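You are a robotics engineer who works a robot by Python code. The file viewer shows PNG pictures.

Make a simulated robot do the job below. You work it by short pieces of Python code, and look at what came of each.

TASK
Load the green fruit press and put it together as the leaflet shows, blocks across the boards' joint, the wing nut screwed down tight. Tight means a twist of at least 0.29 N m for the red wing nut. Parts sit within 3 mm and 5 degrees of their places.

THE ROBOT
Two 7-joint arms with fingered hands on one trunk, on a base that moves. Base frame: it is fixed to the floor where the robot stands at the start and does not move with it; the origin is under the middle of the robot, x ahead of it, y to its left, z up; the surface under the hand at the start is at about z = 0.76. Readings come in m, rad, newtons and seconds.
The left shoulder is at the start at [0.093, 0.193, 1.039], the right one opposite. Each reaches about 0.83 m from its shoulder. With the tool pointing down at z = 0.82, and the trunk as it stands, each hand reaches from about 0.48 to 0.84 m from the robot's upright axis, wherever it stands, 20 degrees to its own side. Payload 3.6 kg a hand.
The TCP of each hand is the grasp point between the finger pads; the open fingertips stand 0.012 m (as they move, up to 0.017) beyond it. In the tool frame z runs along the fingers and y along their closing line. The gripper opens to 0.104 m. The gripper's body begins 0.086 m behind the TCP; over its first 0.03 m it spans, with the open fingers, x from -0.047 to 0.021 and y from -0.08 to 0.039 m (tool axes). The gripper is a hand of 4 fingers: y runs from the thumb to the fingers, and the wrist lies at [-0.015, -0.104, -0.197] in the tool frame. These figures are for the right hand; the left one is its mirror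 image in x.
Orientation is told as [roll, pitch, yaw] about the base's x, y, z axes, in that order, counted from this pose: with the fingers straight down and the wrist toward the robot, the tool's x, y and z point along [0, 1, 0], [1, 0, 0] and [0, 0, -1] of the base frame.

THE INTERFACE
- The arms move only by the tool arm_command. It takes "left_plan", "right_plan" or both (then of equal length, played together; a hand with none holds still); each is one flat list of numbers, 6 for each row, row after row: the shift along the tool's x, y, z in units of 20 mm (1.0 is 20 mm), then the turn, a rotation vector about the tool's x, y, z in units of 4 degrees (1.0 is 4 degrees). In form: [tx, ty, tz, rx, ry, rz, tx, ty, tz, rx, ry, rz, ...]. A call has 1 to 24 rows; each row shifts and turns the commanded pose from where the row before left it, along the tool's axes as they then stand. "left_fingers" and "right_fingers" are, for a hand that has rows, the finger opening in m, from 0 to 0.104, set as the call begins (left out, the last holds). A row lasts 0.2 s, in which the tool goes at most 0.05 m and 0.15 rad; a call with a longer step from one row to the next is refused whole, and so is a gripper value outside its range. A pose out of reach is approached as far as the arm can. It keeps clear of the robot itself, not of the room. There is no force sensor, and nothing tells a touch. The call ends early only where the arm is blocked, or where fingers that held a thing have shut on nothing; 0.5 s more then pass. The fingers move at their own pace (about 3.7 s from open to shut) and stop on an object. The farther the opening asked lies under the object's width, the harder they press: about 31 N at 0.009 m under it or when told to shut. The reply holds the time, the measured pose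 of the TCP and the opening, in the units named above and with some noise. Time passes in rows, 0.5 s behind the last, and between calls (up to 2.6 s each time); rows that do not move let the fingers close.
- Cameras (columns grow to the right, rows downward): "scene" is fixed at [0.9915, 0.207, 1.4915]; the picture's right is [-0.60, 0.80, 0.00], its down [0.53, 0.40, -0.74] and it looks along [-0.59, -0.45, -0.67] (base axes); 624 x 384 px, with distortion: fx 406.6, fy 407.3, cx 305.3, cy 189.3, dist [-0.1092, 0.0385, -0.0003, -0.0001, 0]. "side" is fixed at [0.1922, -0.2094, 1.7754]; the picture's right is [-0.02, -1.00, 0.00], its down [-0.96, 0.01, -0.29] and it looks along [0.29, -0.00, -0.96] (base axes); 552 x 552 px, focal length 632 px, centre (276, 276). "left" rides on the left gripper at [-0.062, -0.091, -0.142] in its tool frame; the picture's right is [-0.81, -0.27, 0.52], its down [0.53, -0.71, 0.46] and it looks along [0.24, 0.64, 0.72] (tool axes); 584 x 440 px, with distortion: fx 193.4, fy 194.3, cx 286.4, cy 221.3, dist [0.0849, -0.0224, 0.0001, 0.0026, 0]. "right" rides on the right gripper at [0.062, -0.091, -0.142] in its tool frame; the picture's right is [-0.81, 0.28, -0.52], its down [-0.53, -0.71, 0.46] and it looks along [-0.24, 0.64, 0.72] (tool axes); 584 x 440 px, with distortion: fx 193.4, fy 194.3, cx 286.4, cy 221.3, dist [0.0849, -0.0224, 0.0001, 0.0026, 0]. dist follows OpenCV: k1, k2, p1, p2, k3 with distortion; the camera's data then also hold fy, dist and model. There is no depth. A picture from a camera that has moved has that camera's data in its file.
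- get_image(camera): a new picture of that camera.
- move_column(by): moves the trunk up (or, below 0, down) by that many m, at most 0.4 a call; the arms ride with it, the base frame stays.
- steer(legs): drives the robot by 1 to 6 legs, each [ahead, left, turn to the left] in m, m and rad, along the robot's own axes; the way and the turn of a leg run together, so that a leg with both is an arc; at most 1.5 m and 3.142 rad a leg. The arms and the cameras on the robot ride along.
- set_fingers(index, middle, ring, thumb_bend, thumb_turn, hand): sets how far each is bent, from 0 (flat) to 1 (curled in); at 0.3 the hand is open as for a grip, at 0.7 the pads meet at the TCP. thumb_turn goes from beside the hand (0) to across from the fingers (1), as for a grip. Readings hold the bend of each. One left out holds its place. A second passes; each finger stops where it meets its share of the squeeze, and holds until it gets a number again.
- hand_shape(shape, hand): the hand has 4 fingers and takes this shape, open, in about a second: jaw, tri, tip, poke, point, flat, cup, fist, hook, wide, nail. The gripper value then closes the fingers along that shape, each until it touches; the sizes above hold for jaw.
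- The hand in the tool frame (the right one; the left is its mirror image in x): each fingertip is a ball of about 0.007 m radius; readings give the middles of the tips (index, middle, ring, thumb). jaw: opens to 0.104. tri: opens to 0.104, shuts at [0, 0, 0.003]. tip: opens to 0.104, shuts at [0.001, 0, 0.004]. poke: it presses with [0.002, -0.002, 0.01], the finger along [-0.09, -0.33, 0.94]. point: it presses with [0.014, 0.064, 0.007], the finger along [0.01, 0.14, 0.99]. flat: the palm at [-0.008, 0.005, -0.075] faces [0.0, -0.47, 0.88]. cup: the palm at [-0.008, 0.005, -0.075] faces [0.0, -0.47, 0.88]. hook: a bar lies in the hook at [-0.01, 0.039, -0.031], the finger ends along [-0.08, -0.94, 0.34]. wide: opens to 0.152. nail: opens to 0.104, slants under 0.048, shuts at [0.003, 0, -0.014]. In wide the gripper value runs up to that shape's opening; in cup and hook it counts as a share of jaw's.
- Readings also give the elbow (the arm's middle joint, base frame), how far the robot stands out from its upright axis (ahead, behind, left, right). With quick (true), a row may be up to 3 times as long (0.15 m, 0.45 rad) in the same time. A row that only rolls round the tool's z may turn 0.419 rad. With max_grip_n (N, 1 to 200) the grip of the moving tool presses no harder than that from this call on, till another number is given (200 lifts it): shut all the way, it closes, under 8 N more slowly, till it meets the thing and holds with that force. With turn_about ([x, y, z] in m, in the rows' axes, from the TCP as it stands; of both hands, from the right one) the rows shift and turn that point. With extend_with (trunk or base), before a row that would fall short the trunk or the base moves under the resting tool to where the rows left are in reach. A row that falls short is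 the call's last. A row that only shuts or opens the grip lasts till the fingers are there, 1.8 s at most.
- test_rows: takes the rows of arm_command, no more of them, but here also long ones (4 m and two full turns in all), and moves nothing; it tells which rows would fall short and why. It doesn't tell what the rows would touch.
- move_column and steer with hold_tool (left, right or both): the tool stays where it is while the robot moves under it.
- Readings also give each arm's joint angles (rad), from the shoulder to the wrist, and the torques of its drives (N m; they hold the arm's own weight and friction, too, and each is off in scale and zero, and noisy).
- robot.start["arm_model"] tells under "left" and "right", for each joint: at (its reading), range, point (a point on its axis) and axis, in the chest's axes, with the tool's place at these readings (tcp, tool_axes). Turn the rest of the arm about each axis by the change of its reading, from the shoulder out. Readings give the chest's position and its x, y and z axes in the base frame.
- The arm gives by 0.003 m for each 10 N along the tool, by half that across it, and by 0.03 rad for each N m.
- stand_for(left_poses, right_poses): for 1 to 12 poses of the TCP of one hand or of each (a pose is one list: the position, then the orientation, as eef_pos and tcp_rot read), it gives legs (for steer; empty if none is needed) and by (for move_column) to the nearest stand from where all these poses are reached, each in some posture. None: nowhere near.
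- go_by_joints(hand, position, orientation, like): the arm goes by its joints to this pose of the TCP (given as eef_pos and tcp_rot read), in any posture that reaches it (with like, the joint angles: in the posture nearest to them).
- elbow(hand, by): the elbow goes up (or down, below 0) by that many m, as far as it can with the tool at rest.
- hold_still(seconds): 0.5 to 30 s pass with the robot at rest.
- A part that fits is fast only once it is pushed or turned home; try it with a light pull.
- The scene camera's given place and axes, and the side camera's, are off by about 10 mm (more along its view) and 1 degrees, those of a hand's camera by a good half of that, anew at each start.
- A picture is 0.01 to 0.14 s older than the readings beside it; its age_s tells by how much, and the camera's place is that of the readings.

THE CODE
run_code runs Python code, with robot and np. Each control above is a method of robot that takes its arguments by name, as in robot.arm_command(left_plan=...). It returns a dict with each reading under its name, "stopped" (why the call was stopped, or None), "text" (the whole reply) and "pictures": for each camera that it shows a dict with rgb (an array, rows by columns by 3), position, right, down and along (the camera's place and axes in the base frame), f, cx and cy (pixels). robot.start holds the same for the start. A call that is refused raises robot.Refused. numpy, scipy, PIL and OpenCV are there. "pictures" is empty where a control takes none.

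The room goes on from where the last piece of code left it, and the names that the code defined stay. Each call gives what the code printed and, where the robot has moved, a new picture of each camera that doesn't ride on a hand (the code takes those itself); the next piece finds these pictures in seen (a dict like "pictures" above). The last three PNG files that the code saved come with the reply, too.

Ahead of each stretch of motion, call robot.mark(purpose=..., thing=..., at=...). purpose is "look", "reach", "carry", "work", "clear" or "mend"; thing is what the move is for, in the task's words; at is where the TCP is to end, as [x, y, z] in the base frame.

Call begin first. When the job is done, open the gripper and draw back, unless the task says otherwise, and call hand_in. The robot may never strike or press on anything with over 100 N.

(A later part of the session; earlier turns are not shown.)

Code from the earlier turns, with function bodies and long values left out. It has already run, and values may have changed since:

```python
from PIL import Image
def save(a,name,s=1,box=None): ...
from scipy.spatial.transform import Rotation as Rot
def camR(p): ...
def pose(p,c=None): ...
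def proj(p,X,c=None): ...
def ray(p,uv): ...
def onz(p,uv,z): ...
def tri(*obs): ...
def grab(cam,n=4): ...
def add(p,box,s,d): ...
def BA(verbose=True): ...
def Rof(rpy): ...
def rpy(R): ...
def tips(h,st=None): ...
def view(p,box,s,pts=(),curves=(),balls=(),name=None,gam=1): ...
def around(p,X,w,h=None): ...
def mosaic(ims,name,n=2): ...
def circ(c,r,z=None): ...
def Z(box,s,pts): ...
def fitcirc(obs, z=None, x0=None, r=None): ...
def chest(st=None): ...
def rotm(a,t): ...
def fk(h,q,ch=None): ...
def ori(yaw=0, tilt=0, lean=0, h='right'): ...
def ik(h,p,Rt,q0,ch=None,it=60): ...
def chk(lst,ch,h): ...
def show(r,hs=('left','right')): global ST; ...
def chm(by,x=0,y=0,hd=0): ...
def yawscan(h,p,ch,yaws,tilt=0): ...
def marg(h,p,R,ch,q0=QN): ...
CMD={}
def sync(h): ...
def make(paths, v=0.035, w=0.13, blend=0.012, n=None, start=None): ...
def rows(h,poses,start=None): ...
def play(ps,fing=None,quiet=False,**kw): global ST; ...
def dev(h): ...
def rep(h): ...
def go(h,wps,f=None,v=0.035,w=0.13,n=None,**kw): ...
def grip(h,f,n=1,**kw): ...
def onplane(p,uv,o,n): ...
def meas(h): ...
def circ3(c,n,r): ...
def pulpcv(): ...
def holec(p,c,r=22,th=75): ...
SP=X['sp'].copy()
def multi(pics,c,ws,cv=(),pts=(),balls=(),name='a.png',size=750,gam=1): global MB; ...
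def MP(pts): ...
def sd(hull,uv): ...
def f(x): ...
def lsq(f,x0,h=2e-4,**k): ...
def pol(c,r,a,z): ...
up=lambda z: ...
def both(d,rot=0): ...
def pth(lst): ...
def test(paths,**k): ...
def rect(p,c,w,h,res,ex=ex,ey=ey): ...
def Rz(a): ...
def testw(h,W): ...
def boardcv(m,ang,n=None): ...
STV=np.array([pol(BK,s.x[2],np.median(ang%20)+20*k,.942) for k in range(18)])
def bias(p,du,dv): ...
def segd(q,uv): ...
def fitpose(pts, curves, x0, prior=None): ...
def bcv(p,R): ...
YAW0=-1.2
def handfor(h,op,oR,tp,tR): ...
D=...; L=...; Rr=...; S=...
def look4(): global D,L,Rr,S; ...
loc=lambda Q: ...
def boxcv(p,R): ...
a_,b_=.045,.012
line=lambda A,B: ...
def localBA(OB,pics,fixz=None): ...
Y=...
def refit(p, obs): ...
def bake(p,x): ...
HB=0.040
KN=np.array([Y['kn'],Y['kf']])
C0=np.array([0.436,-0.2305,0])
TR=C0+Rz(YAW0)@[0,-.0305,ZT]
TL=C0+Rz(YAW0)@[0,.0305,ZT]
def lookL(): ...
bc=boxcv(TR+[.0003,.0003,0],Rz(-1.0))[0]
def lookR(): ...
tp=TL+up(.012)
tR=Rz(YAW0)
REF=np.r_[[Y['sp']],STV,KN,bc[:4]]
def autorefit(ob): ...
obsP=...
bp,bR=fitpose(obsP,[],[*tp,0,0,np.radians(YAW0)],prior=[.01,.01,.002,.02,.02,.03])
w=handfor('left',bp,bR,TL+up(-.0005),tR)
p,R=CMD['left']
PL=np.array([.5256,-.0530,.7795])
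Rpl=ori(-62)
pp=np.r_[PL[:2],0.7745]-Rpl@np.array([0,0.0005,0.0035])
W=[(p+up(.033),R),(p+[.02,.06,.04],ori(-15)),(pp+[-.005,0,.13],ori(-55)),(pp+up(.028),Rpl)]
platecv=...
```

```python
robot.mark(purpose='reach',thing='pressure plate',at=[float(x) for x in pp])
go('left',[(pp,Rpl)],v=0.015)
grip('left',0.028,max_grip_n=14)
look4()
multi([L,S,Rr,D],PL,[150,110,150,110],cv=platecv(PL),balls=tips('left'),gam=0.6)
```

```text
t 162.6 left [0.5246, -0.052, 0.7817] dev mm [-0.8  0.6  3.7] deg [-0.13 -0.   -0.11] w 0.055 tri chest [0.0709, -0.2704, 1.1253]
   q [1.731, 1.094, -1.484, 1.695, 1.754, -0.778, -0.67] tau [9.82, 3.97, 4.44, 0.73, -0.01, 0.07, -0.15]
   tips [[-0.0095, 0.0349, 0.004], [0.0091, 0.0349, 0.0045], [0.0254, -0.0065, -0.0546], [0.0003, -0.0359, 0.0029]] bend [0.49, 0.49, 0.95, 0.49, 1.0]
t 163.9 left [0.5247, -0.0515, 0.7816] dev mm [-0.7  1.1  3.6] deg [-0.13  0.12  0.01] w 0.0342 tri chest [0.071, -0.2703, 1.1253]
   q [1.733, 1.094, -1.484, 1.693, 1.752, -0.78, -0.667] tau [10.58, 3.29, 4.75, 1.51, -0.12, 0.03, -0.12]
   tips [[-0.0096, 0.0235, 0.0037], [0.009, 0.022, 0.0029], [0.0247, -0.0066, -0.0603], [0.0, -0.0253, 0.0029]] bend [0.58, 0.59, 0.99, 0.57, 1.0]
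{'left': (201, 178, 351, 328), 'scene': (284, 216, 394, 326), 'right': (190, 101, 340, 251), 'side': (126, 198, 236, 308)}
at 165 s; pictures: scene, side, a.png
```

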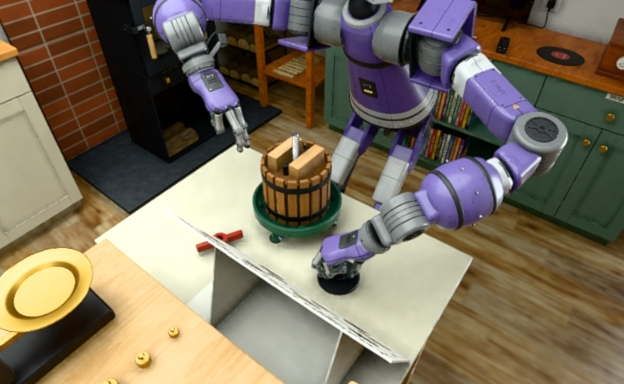

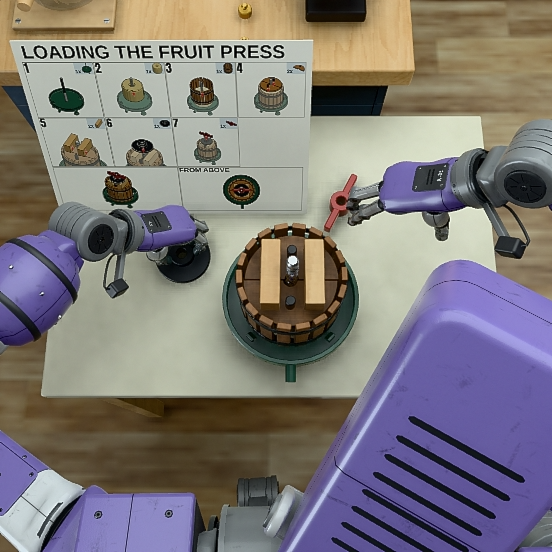

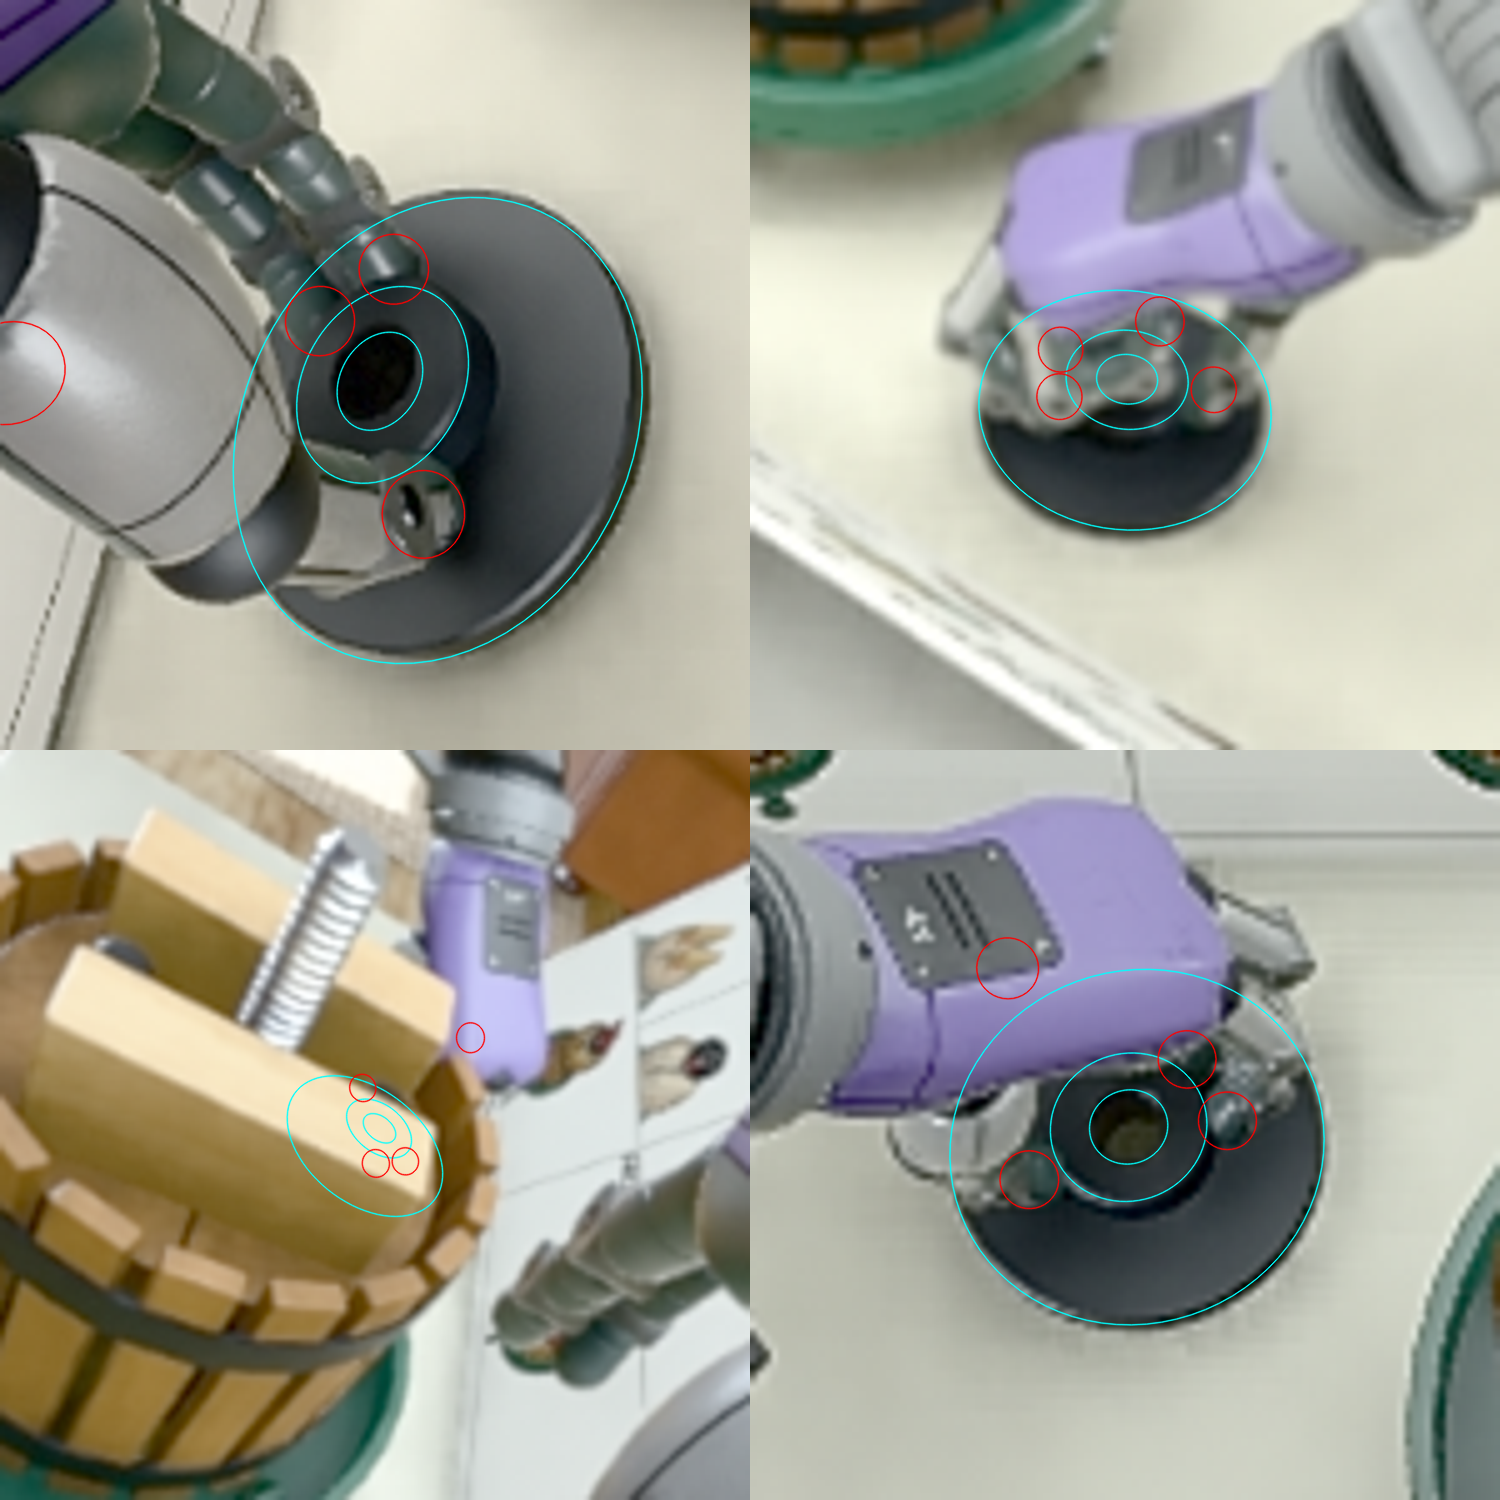

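```python
pa=np.array([SP[0]-0.001,SP[1],1.048])
robot.mark(purpose='carry',thing='pressure plate',at=[float(SP[0]),float(SP[1]),0.985])
go('left',[(pp+np.array([-.002,0,.05]),Rpl)],v=0.02)
look4()
p_,R_=meas('left'); c=p_+np.array([.0009,-.0015,-.002])
multi([L,S,Rr,D],c,[150,110,150,110],cv=platecv(c),balls=tips('left'),gam=0.6)
```

```text
t 166.3 left [0.5226, -0.0531, 0.8281] dev mm [-0.8 -0.5  0.1] deg [ 0.12  0.26 -0.11] w 0.0335 tri chest [0.072, -0.2709, 1.1252]
   q [1.824, 1.131, -1.468, 1.759, 1.766, -0.866, -0.6] tau [14.23, 2.83, 7.85, 0.7, 0.53, 0.76, -0.03]
   tips [[-0.0096, 0.0235, 0.0037], [0.009, 0.0229, 0.003], [0.0251, -0.0054, -0.0647], [0.0006, -0.0235, 0.0025]] bend [0.57, 0.58, 1.0, 0.57, 1.0]
{'left': (203, 177, 353, 327), 'scene': (285, 201, 395, 311), 'right': (198, 89, 348, 239), 'side': (123, 190, 233, 300)}
at 167 s; pictures: scene, side, a.png
```

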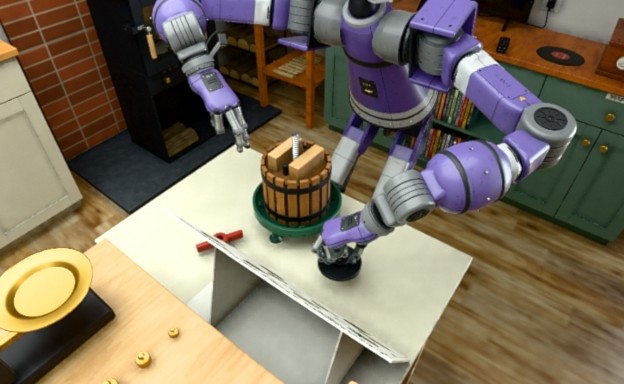

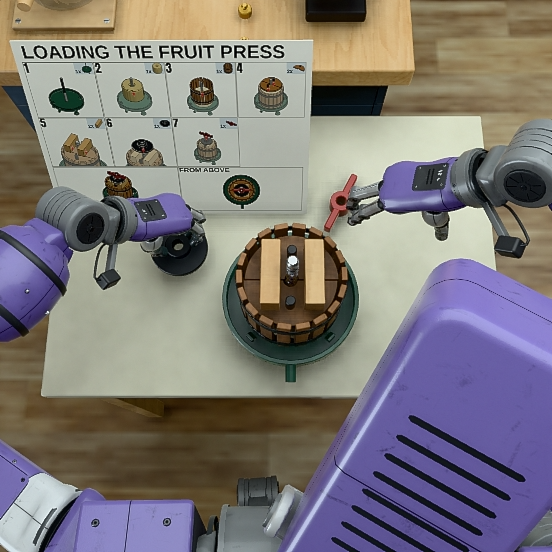

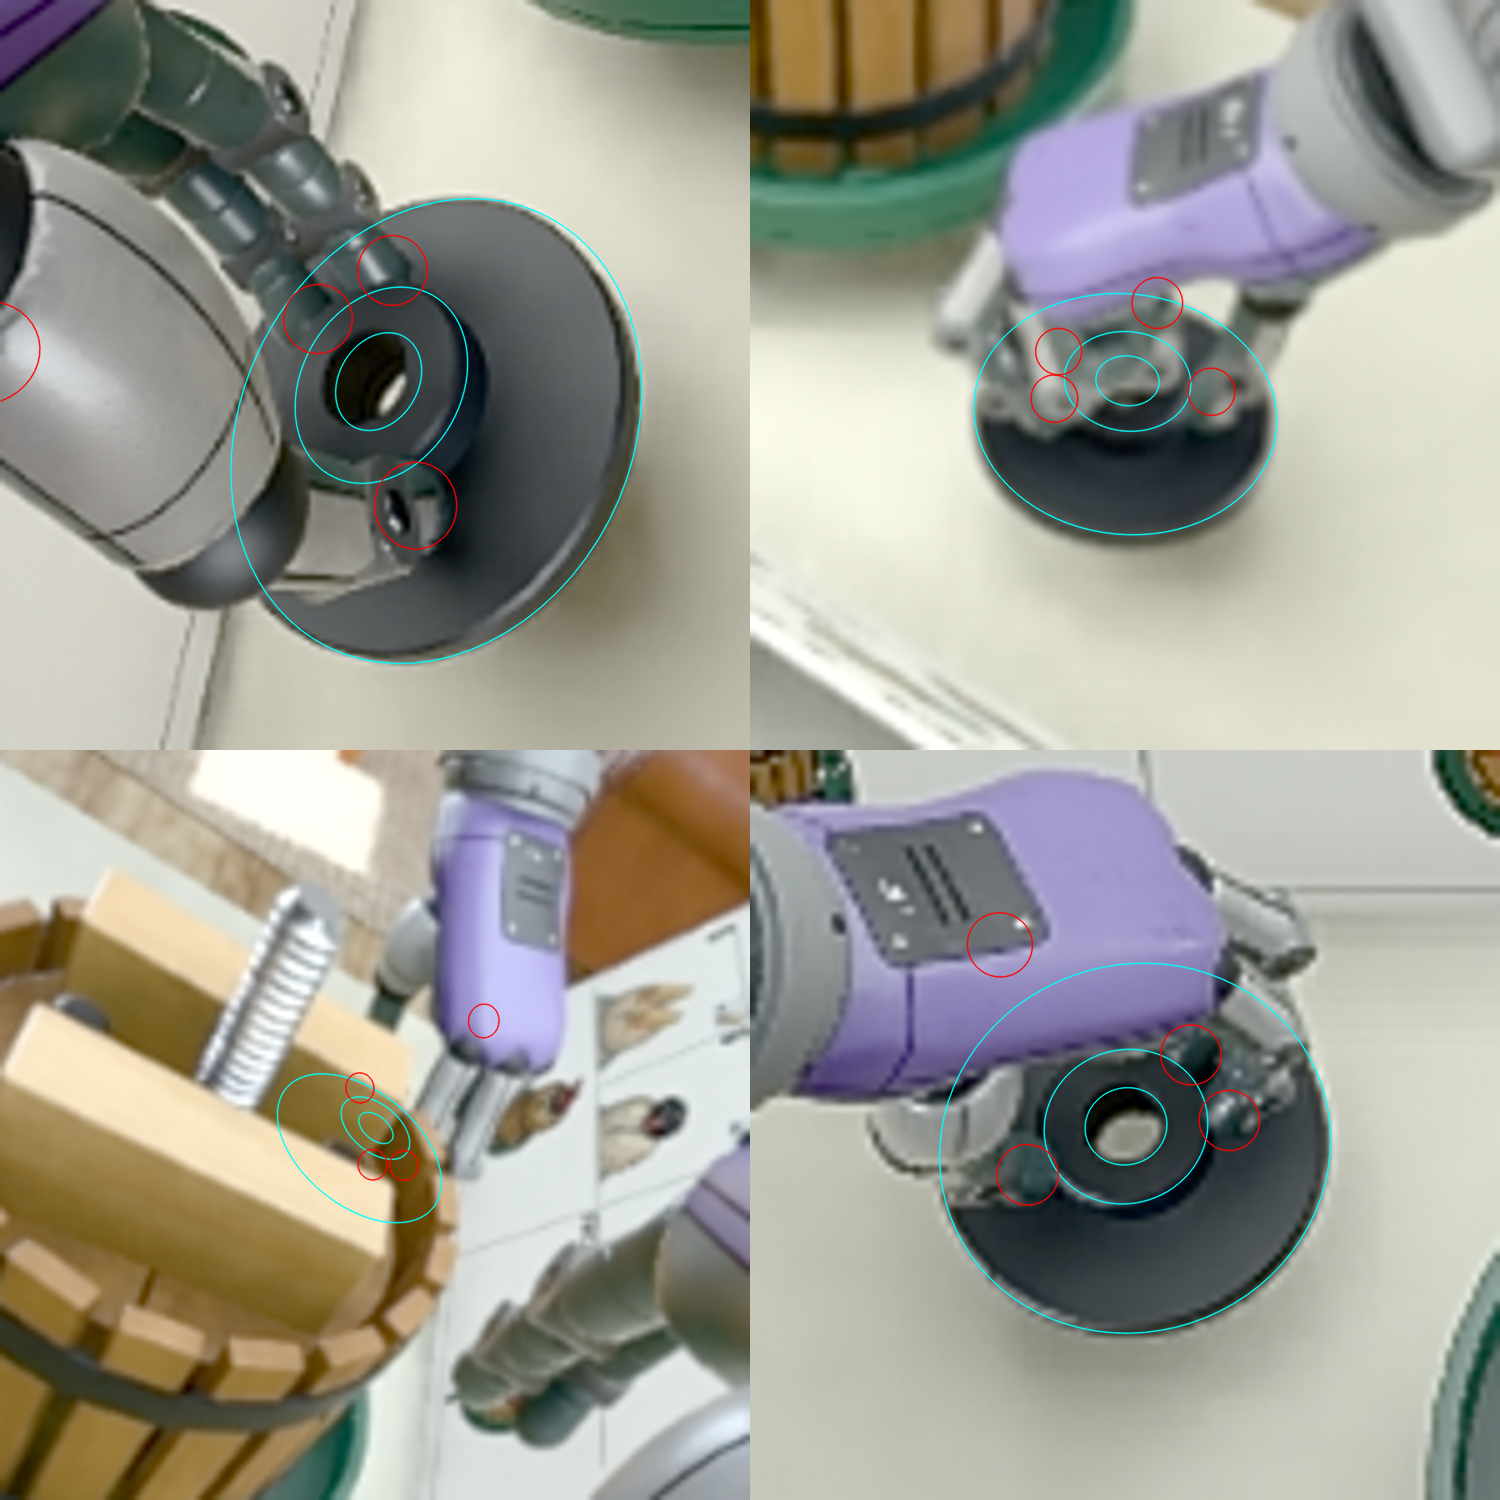

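```python
pa=np.array([SP[0]-0.003,SP[1]+0.001,1.040])
W=[((0.495,-0.095,1.02),Rpl),((0.455,-0.185,1.052),Rpl),(pa,Rpl)]
if testw('left',W): go('left',W,v=[0.035,0.03,0.02])
lookR()
p_,R_=meas('left'); c=p_+np.array([.0015,-.0015,-.002])
multi([L,S,Rr,D],c-up(.015),[150,110,150,110],cv=platecv(c),pts=[SP],gam=0.6)
```

```text
every row is in reach
t 172.3 left [0.4334, -0.23, 1.0398] dev mm [ 0.3 -0.7 -0.2] deg [0.13 0.   0.06] w 0.0325 tri chest [0.0723, -0.2709, 1.1249]
   q [2.302, 0.845, -1.33, 2.157, 1.698, -1.19, 0.298] tau [13.4, 0.01, 7.37, -2.21, -0.24, 1.09, -0.11]
   tips [[-0.0096, 0.0235, 0.0037], [0.0092, 0.0222, 0.0038], [0.0254, -0.0038, -0.0656], [0.0006, -0.0235, 0.0025]] bend [0.57, 0.59, 1.0, 0.57, 1.0]
{'left': (209, 183, 359, 333), 'scene': (240, 72, 350, 182), 'right': (191, 32, 341, 182), 'side': (238, 202, 348, 312)}
at 173 s; pictures: scene, side, a.png
```

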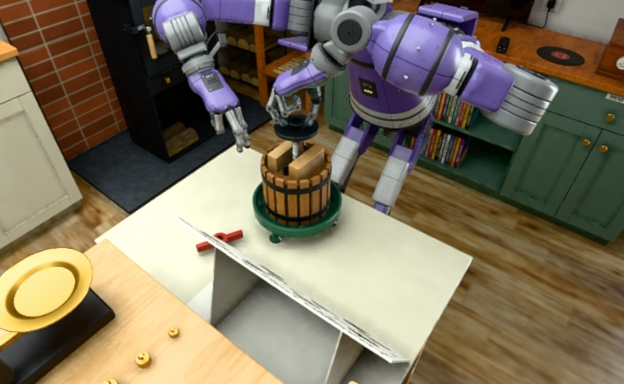

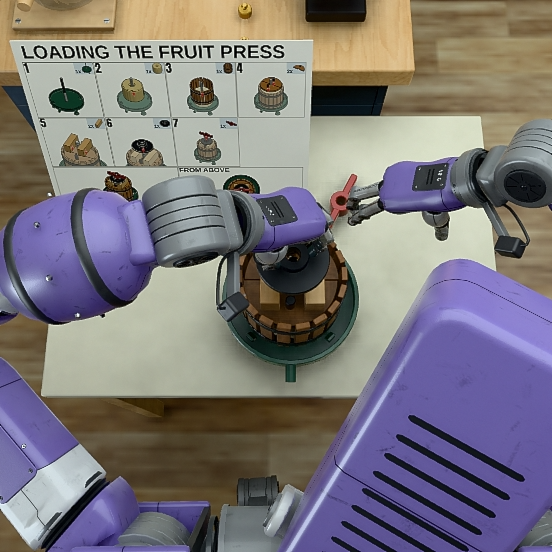

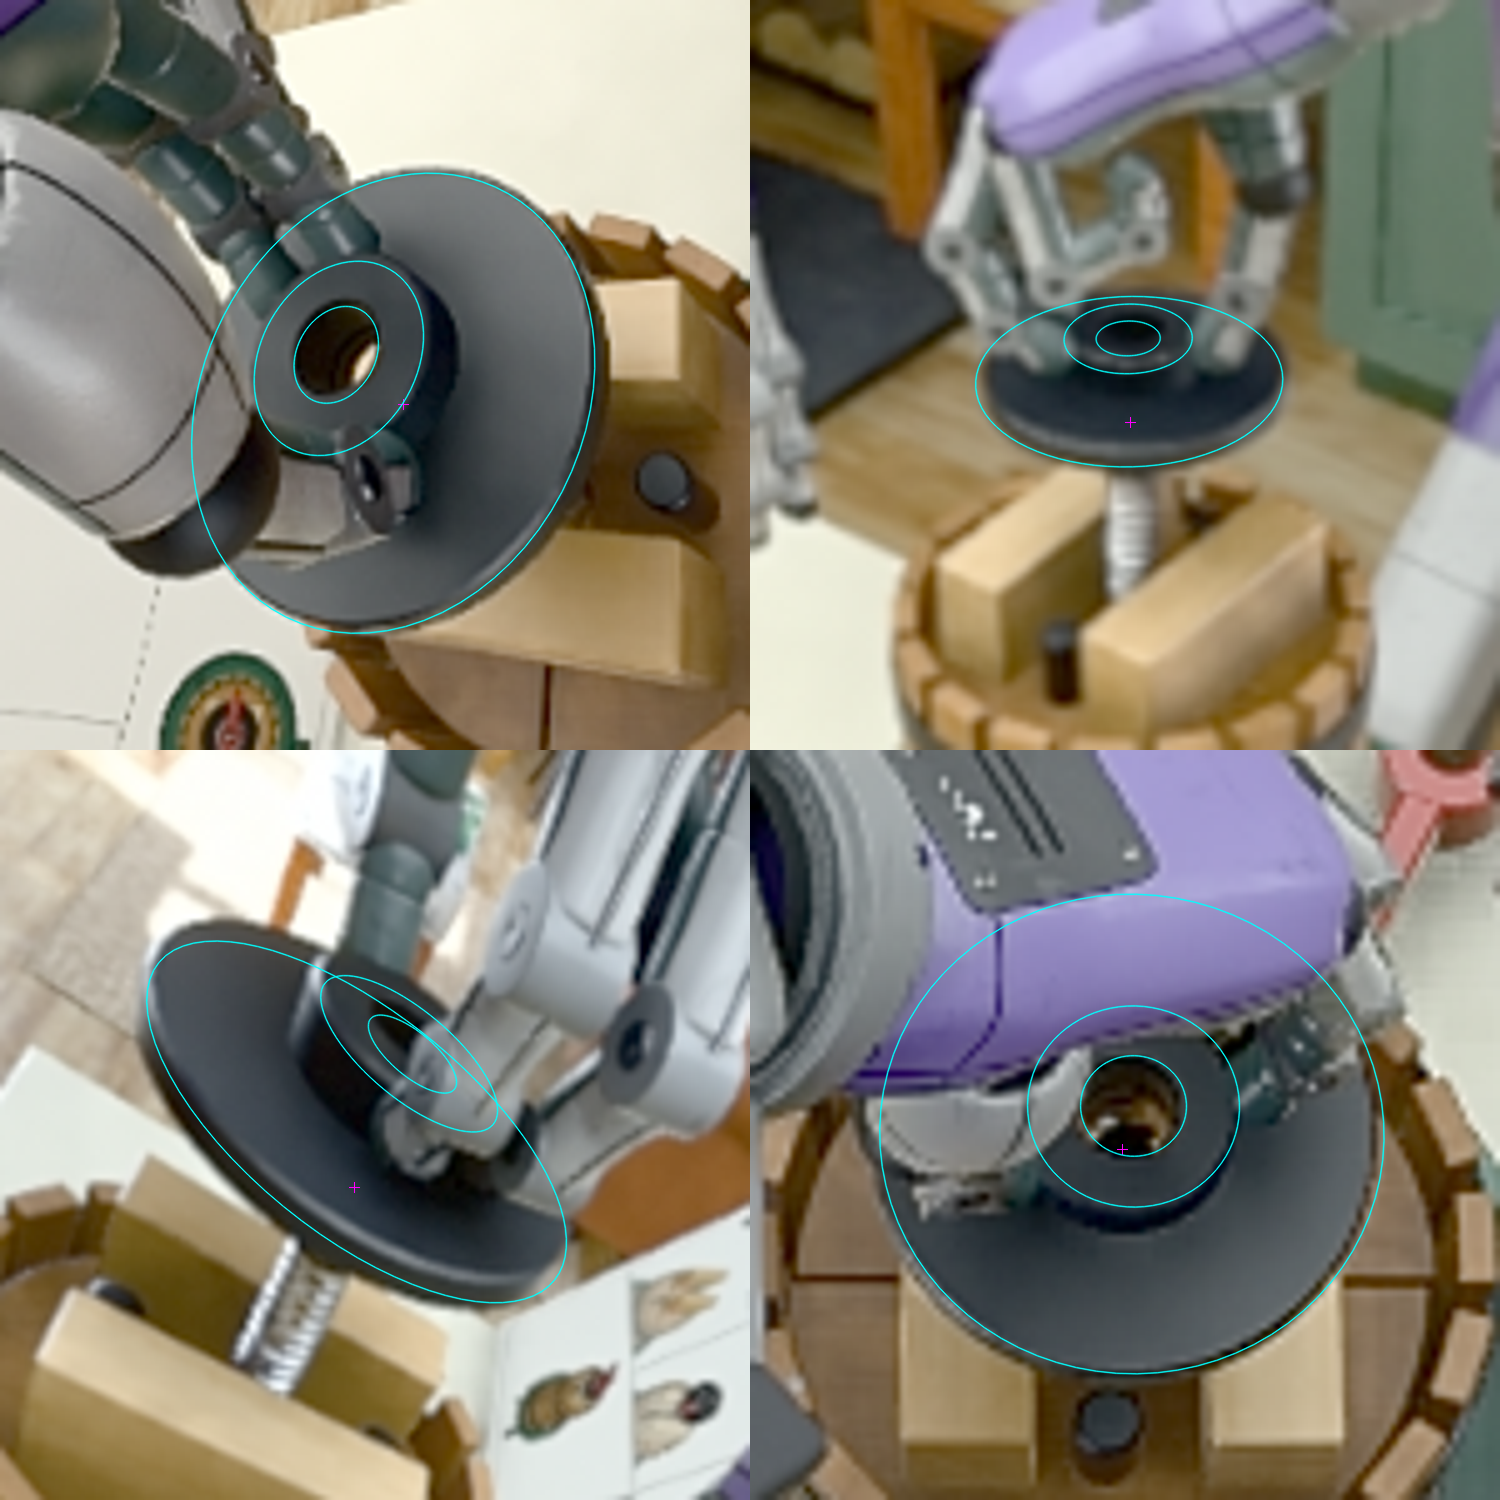

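```python
print(c, SP)
multi([L,S,Rr,D],c-up(.015),[150,110,150,110],gam=0.5,pts=[REF])
```

```text
[ 0.4349 -0.2315  1.0378] [ 0.4361 -0.2303  1.0086]
{'left': (209, 183, 359, 333), 'scene': (240, 72, 350, 182), 'right': (191, 32, 341, 182), 'side': (238, 202, 348, 312)}
at 173 s; pictures: a.png
```

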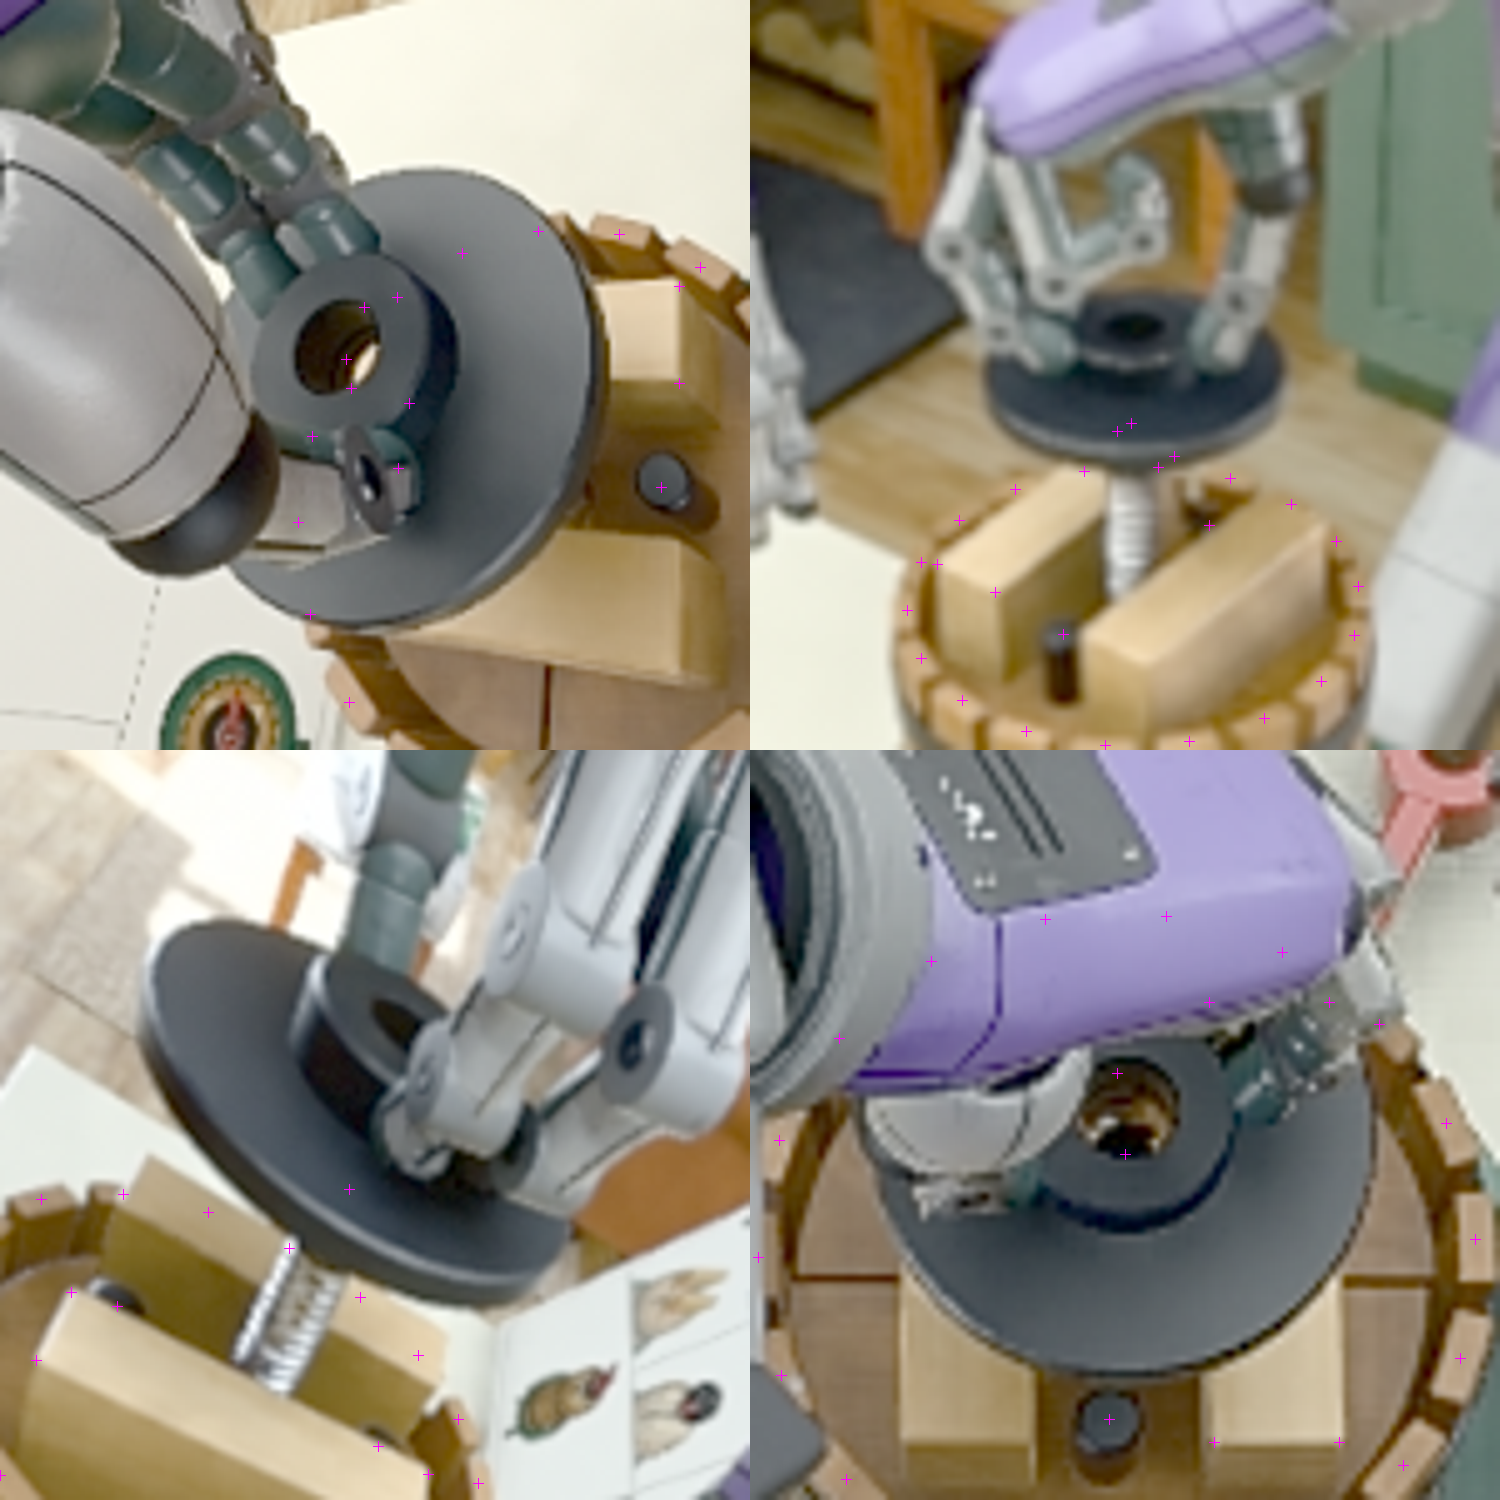

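```python
autorefit(MP([(662,479),(620,230),(700,263),(679,279),(679,378),(350,697)]))
Z=np.array([0,0,1.])
op,oR=fitpose([(np.zeros(3),MP([(337,347),(1135,326),(1126,1108)]))],
 [(circ3(-.0145*Z,Z,.0458),MP([(430,170),(520,200),(594,330),(572,480),(480,585),(360,620),(985,370),(1050,432),(1135,446),(1230,425),(1284,365),(145,985),(210,922),(200,1090),(300,1195),(400,1258),(500,1278),(565,1235),(1370,1130),(1340,1240),(1250,1337),(1120,1372),(980,1335),(890,1240),(858,1120)]))],
 list(c)+[0,0,0],prior=[.01,.01,.01,.2,.2,.01])
print('hole bottom rel',((op-0.02*oR[:,2])[:2]-Y['sp'][:2])*1000, 'rel C0',((op-0.02*oR[:,2])[:2]-np.array(C0[:2]))*1000)
multi([L,S,Rr,D],c-up(.015),[150,110,150,110],gam=0.5,cv=platecv(op,oR)+[np.array([op,op-.08*oR[:,2]])])
```

```text
refit left [-0.0001  0.0011 -0.     -0.001   0.0005  0.0012] 0.32
rel mm [-3.   0.5] z 1.042 tilt,yaw deg [ 1.7 -2.7 -0. ] rms 0.8 sd [0.2 0.2 0.2] [0.4 0.4 0.5]
hole bottom rel [-1.1953  1.4751] rel C0 [-1.9978  1.2785]
{'left': (209, 182, 359, 332), 'scene': (240, 72, 350, 182), 'right': (191, 32, 341, 182), 'side': (238, 202, 348, 312)}
at 173 s; pictures: a.png
```

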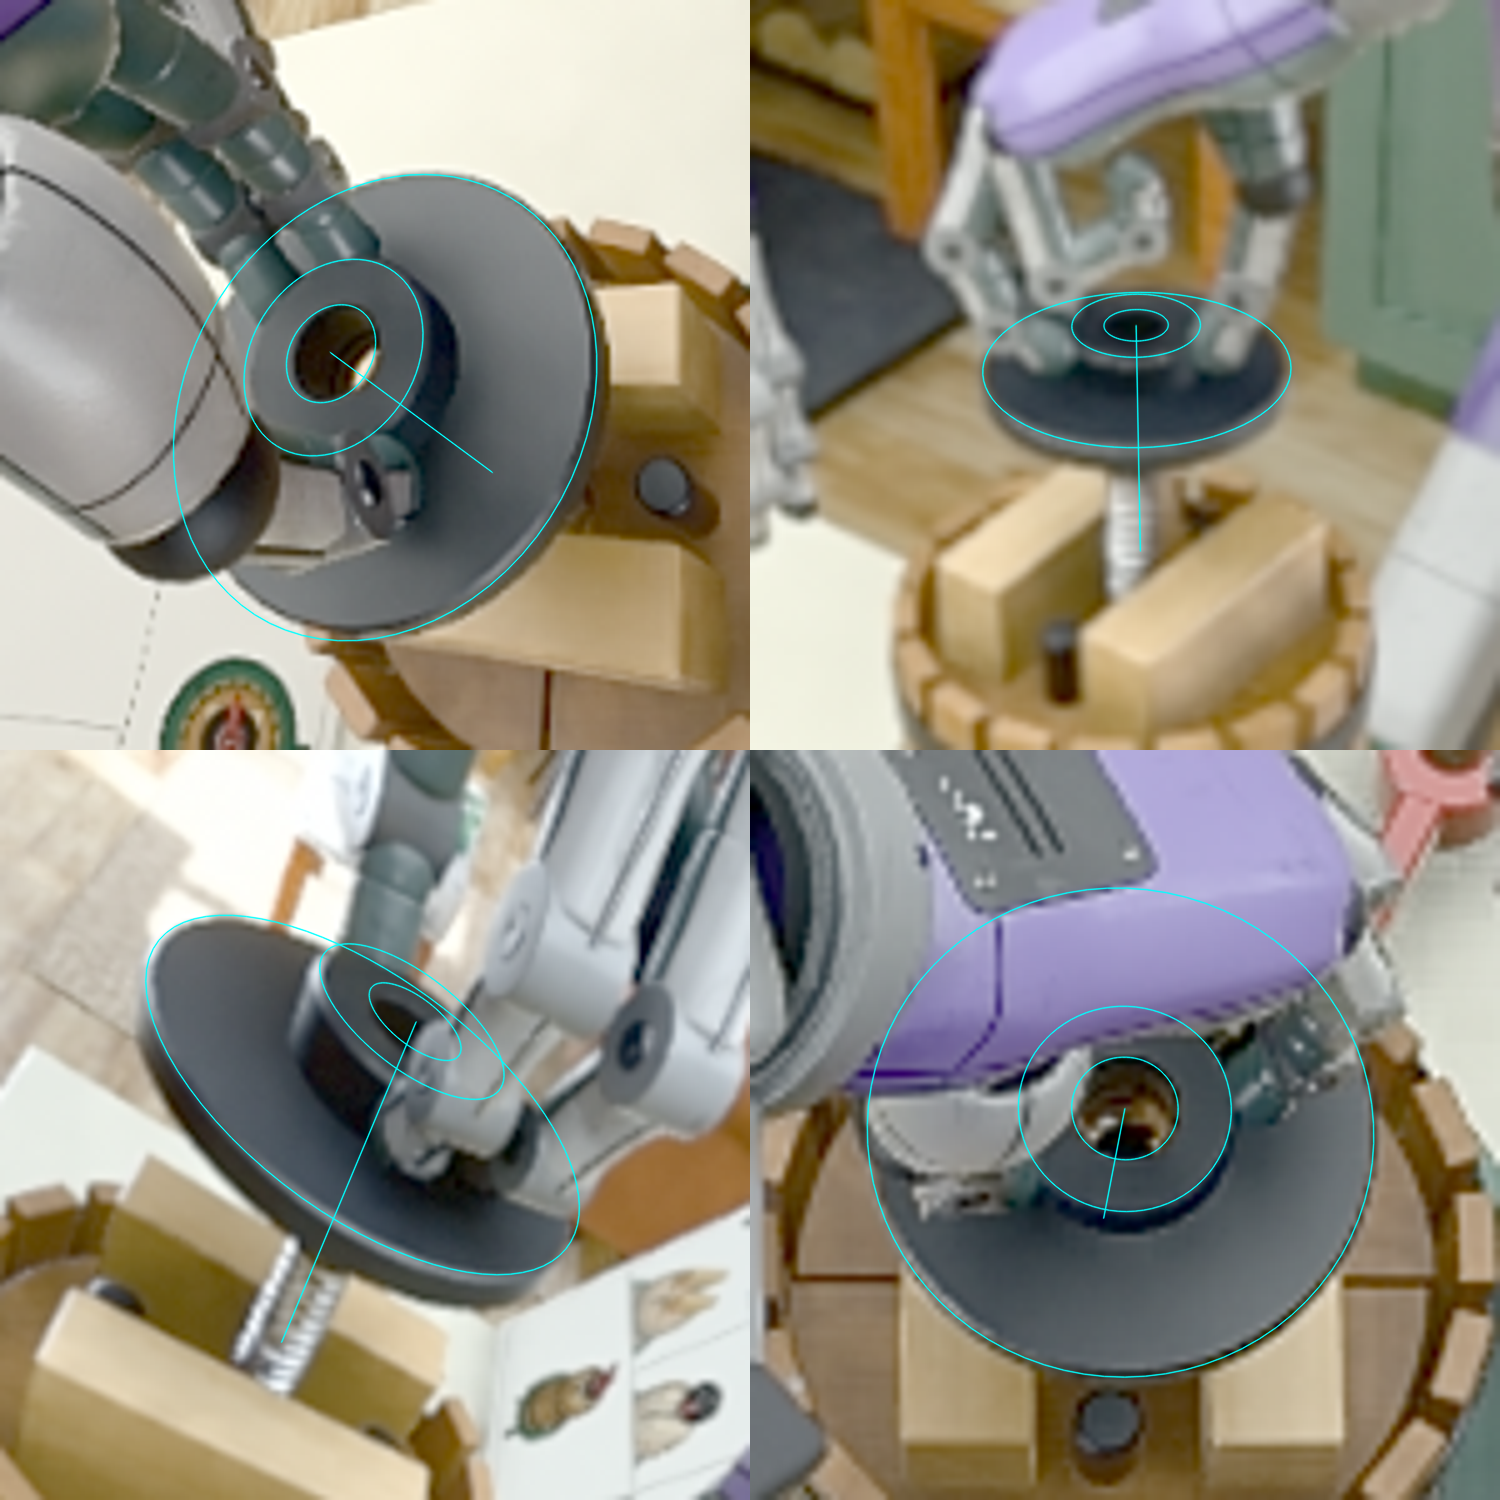

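```python
oR2=Rot.from_rotvec(Rot.from_matrix(oR).as_rotvec()*0.7).as_matrix()
op2=op+np.array([0,0.0002,-0.001])
AX=np.array([0.4355,-0.2306])
p1,R1=handfor('left',op2,oR2,[AX[0],AX[1],1.033],np.eye(3))
print(p1,CMD['left'][0])
go('left',[(p1,R1),(p1-up(.022),R1)],v=[0.006,0.005])
lookR()
c=np.array([AX[0],AX[1],1.011])
multi([L,S,Rr,D],c-up(.015),[150,110,150,110],gam=0.5,cv=platecv(c))
```

```text
[ 0.4355 -0.2303  1.032 ] [ 0.4331 -0.2293  1.04  ]
t 177.2 left [0.4365, -0.2302, 1.0104] dev mm [1.  0.1 0.4] deg [ 0.17 -0.05  0.05] w 0.0324 tri chest [0.072, -0.2708, 1.1258]
   q [2.243, 0.862, -1.377, 2.164, 1.66, -1.122, 0.283] tau [13.32, 0.32, 6.59, -1.15, -0.22, 1.26, -0.07]
   tips [[-0.0096, 0.0235, 0.0037], [0.0092, 0.0222, 0.0038], [0.0254, -0.0038, -0.0656], [-0.0014, -0.0253, 0.0027]] bend [0.58, 0.59, 1.0, 0.57, 1.0]
{'left': (210, 183, 360, 333), 'scene': (241, 83, 351, 193), 'right': (181, 54, 331, 204), 'side': (237, 208, 347, 318)}
at 178 s; pictures: scene, side, a.png
```

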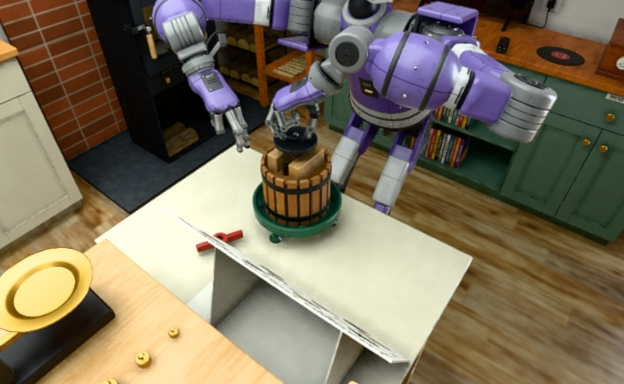

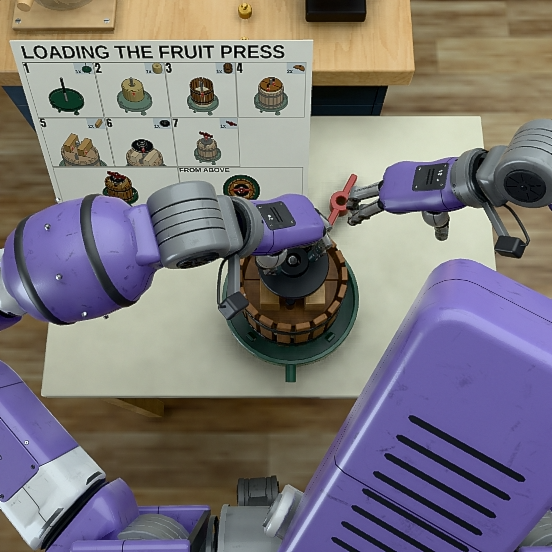

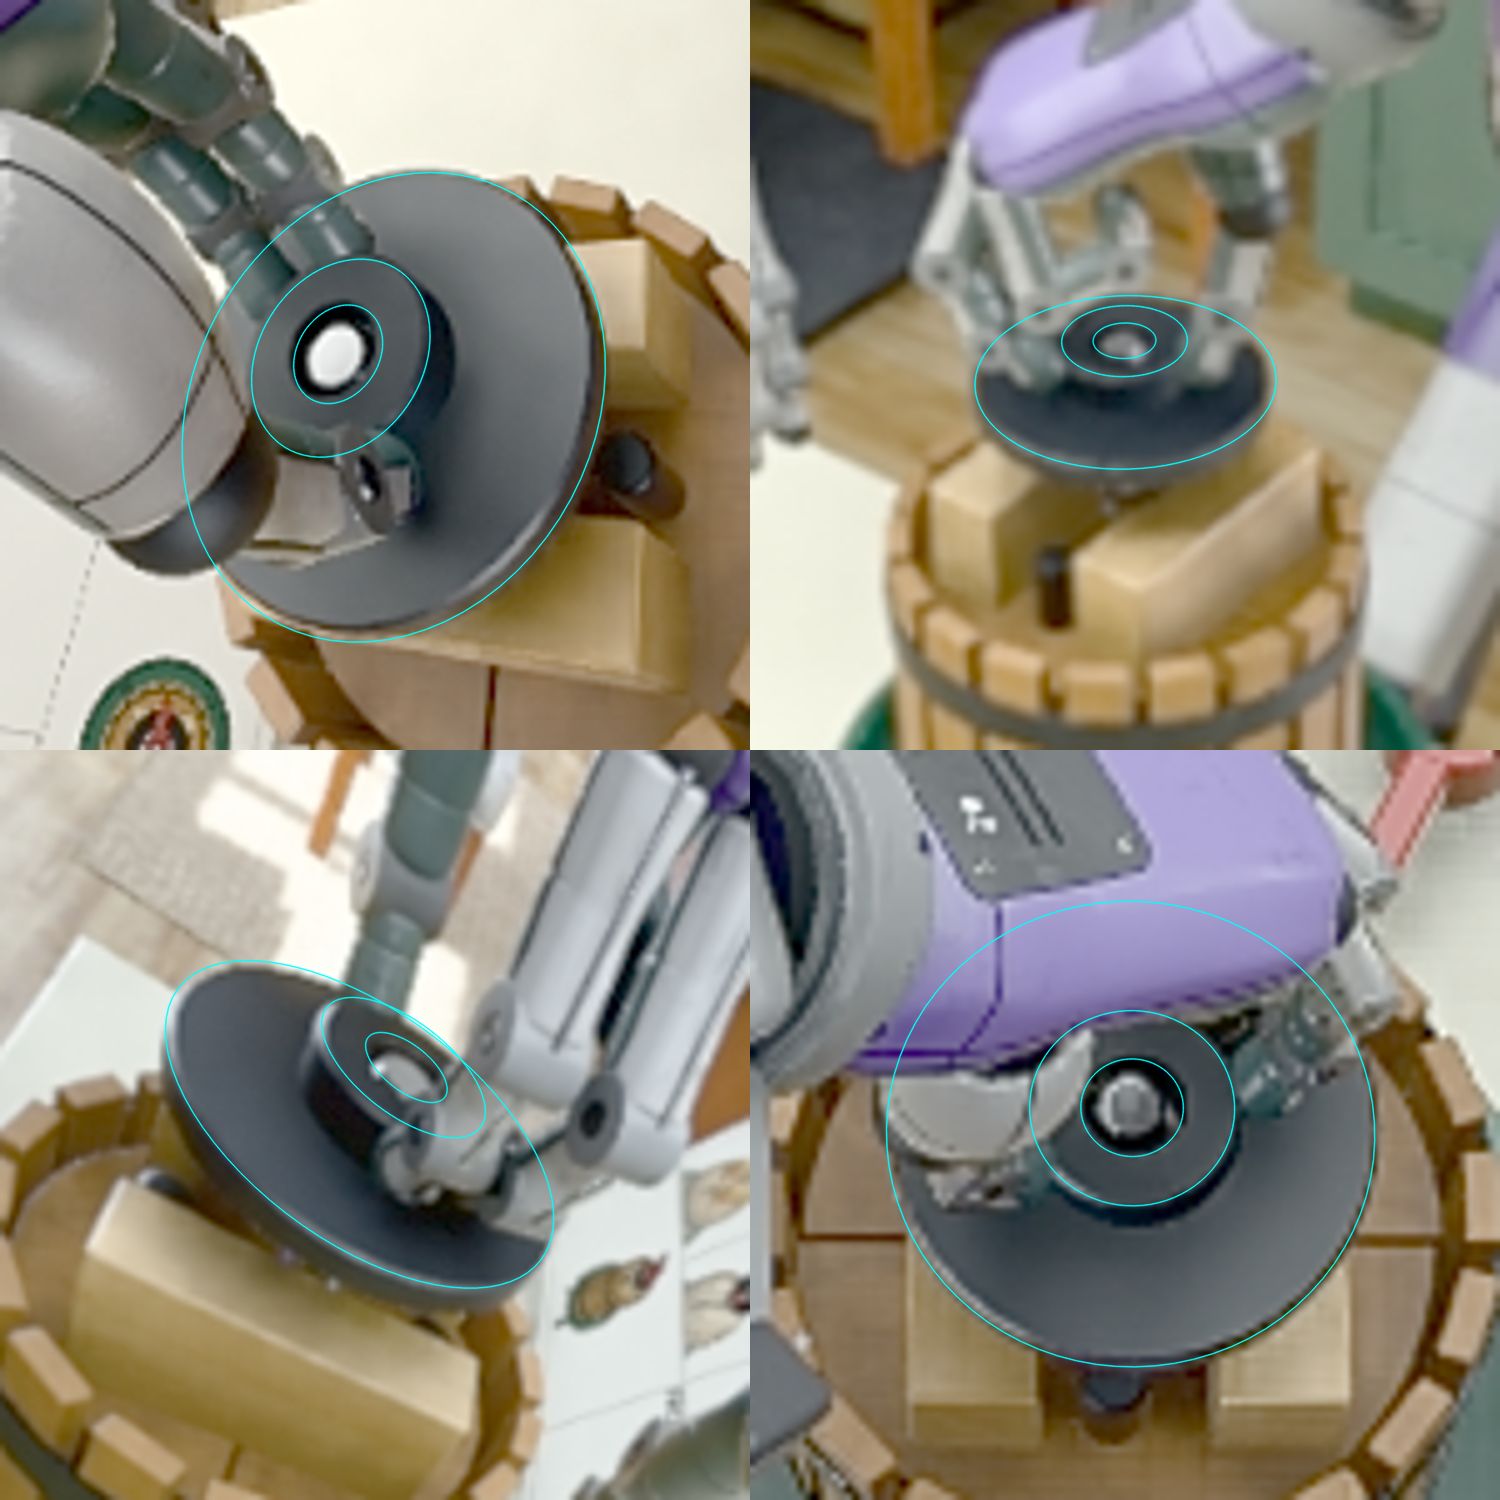

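```python
p2=CMD['left'][0]+np.array([0.0005,0,-0.0262])
go('left',[(p2,R1)],v=0.007)
lookR()
c=np.array([AX[0],AX[1],0.9835])
multi([L,S,Rr,D],c-up(.01),[150,110,150,110],gam=0.5,cv=platecv(c))
```

```text
t 181.4 left [0.4369, -0.2301, 0.9875] dev mm [0.9 0.2 3.7] deg [-0.14 -0.08  0.11] w 0.0326 tri chest [0.0718, -0.2708, 1.1258]
   q [2.189, 0.873, -1.403, 2.187, 1.593, -1.086, 0.288] tau [12.12, 0.61, 5.93, -0.71, -0.34, 0.88, -0.07]
   tips [[-0.0096, 0.0235, 0.0037], [0.0092, 0.0222, 0.0038], [0.0254, -0.0038, -0.0656], [-0.0005, -0.0255, 0.0032]] bend [0.58, 0.59, 1.0, 0.57, 1.0]
{'left': (208, 183, 358, 333), 'scene': (241, 92, 351, 202), 'right': (174, 69, 324, 219), 'side': (237, 214, 347, 324)}
at 182 s; pictures: scene, side, a.png
```

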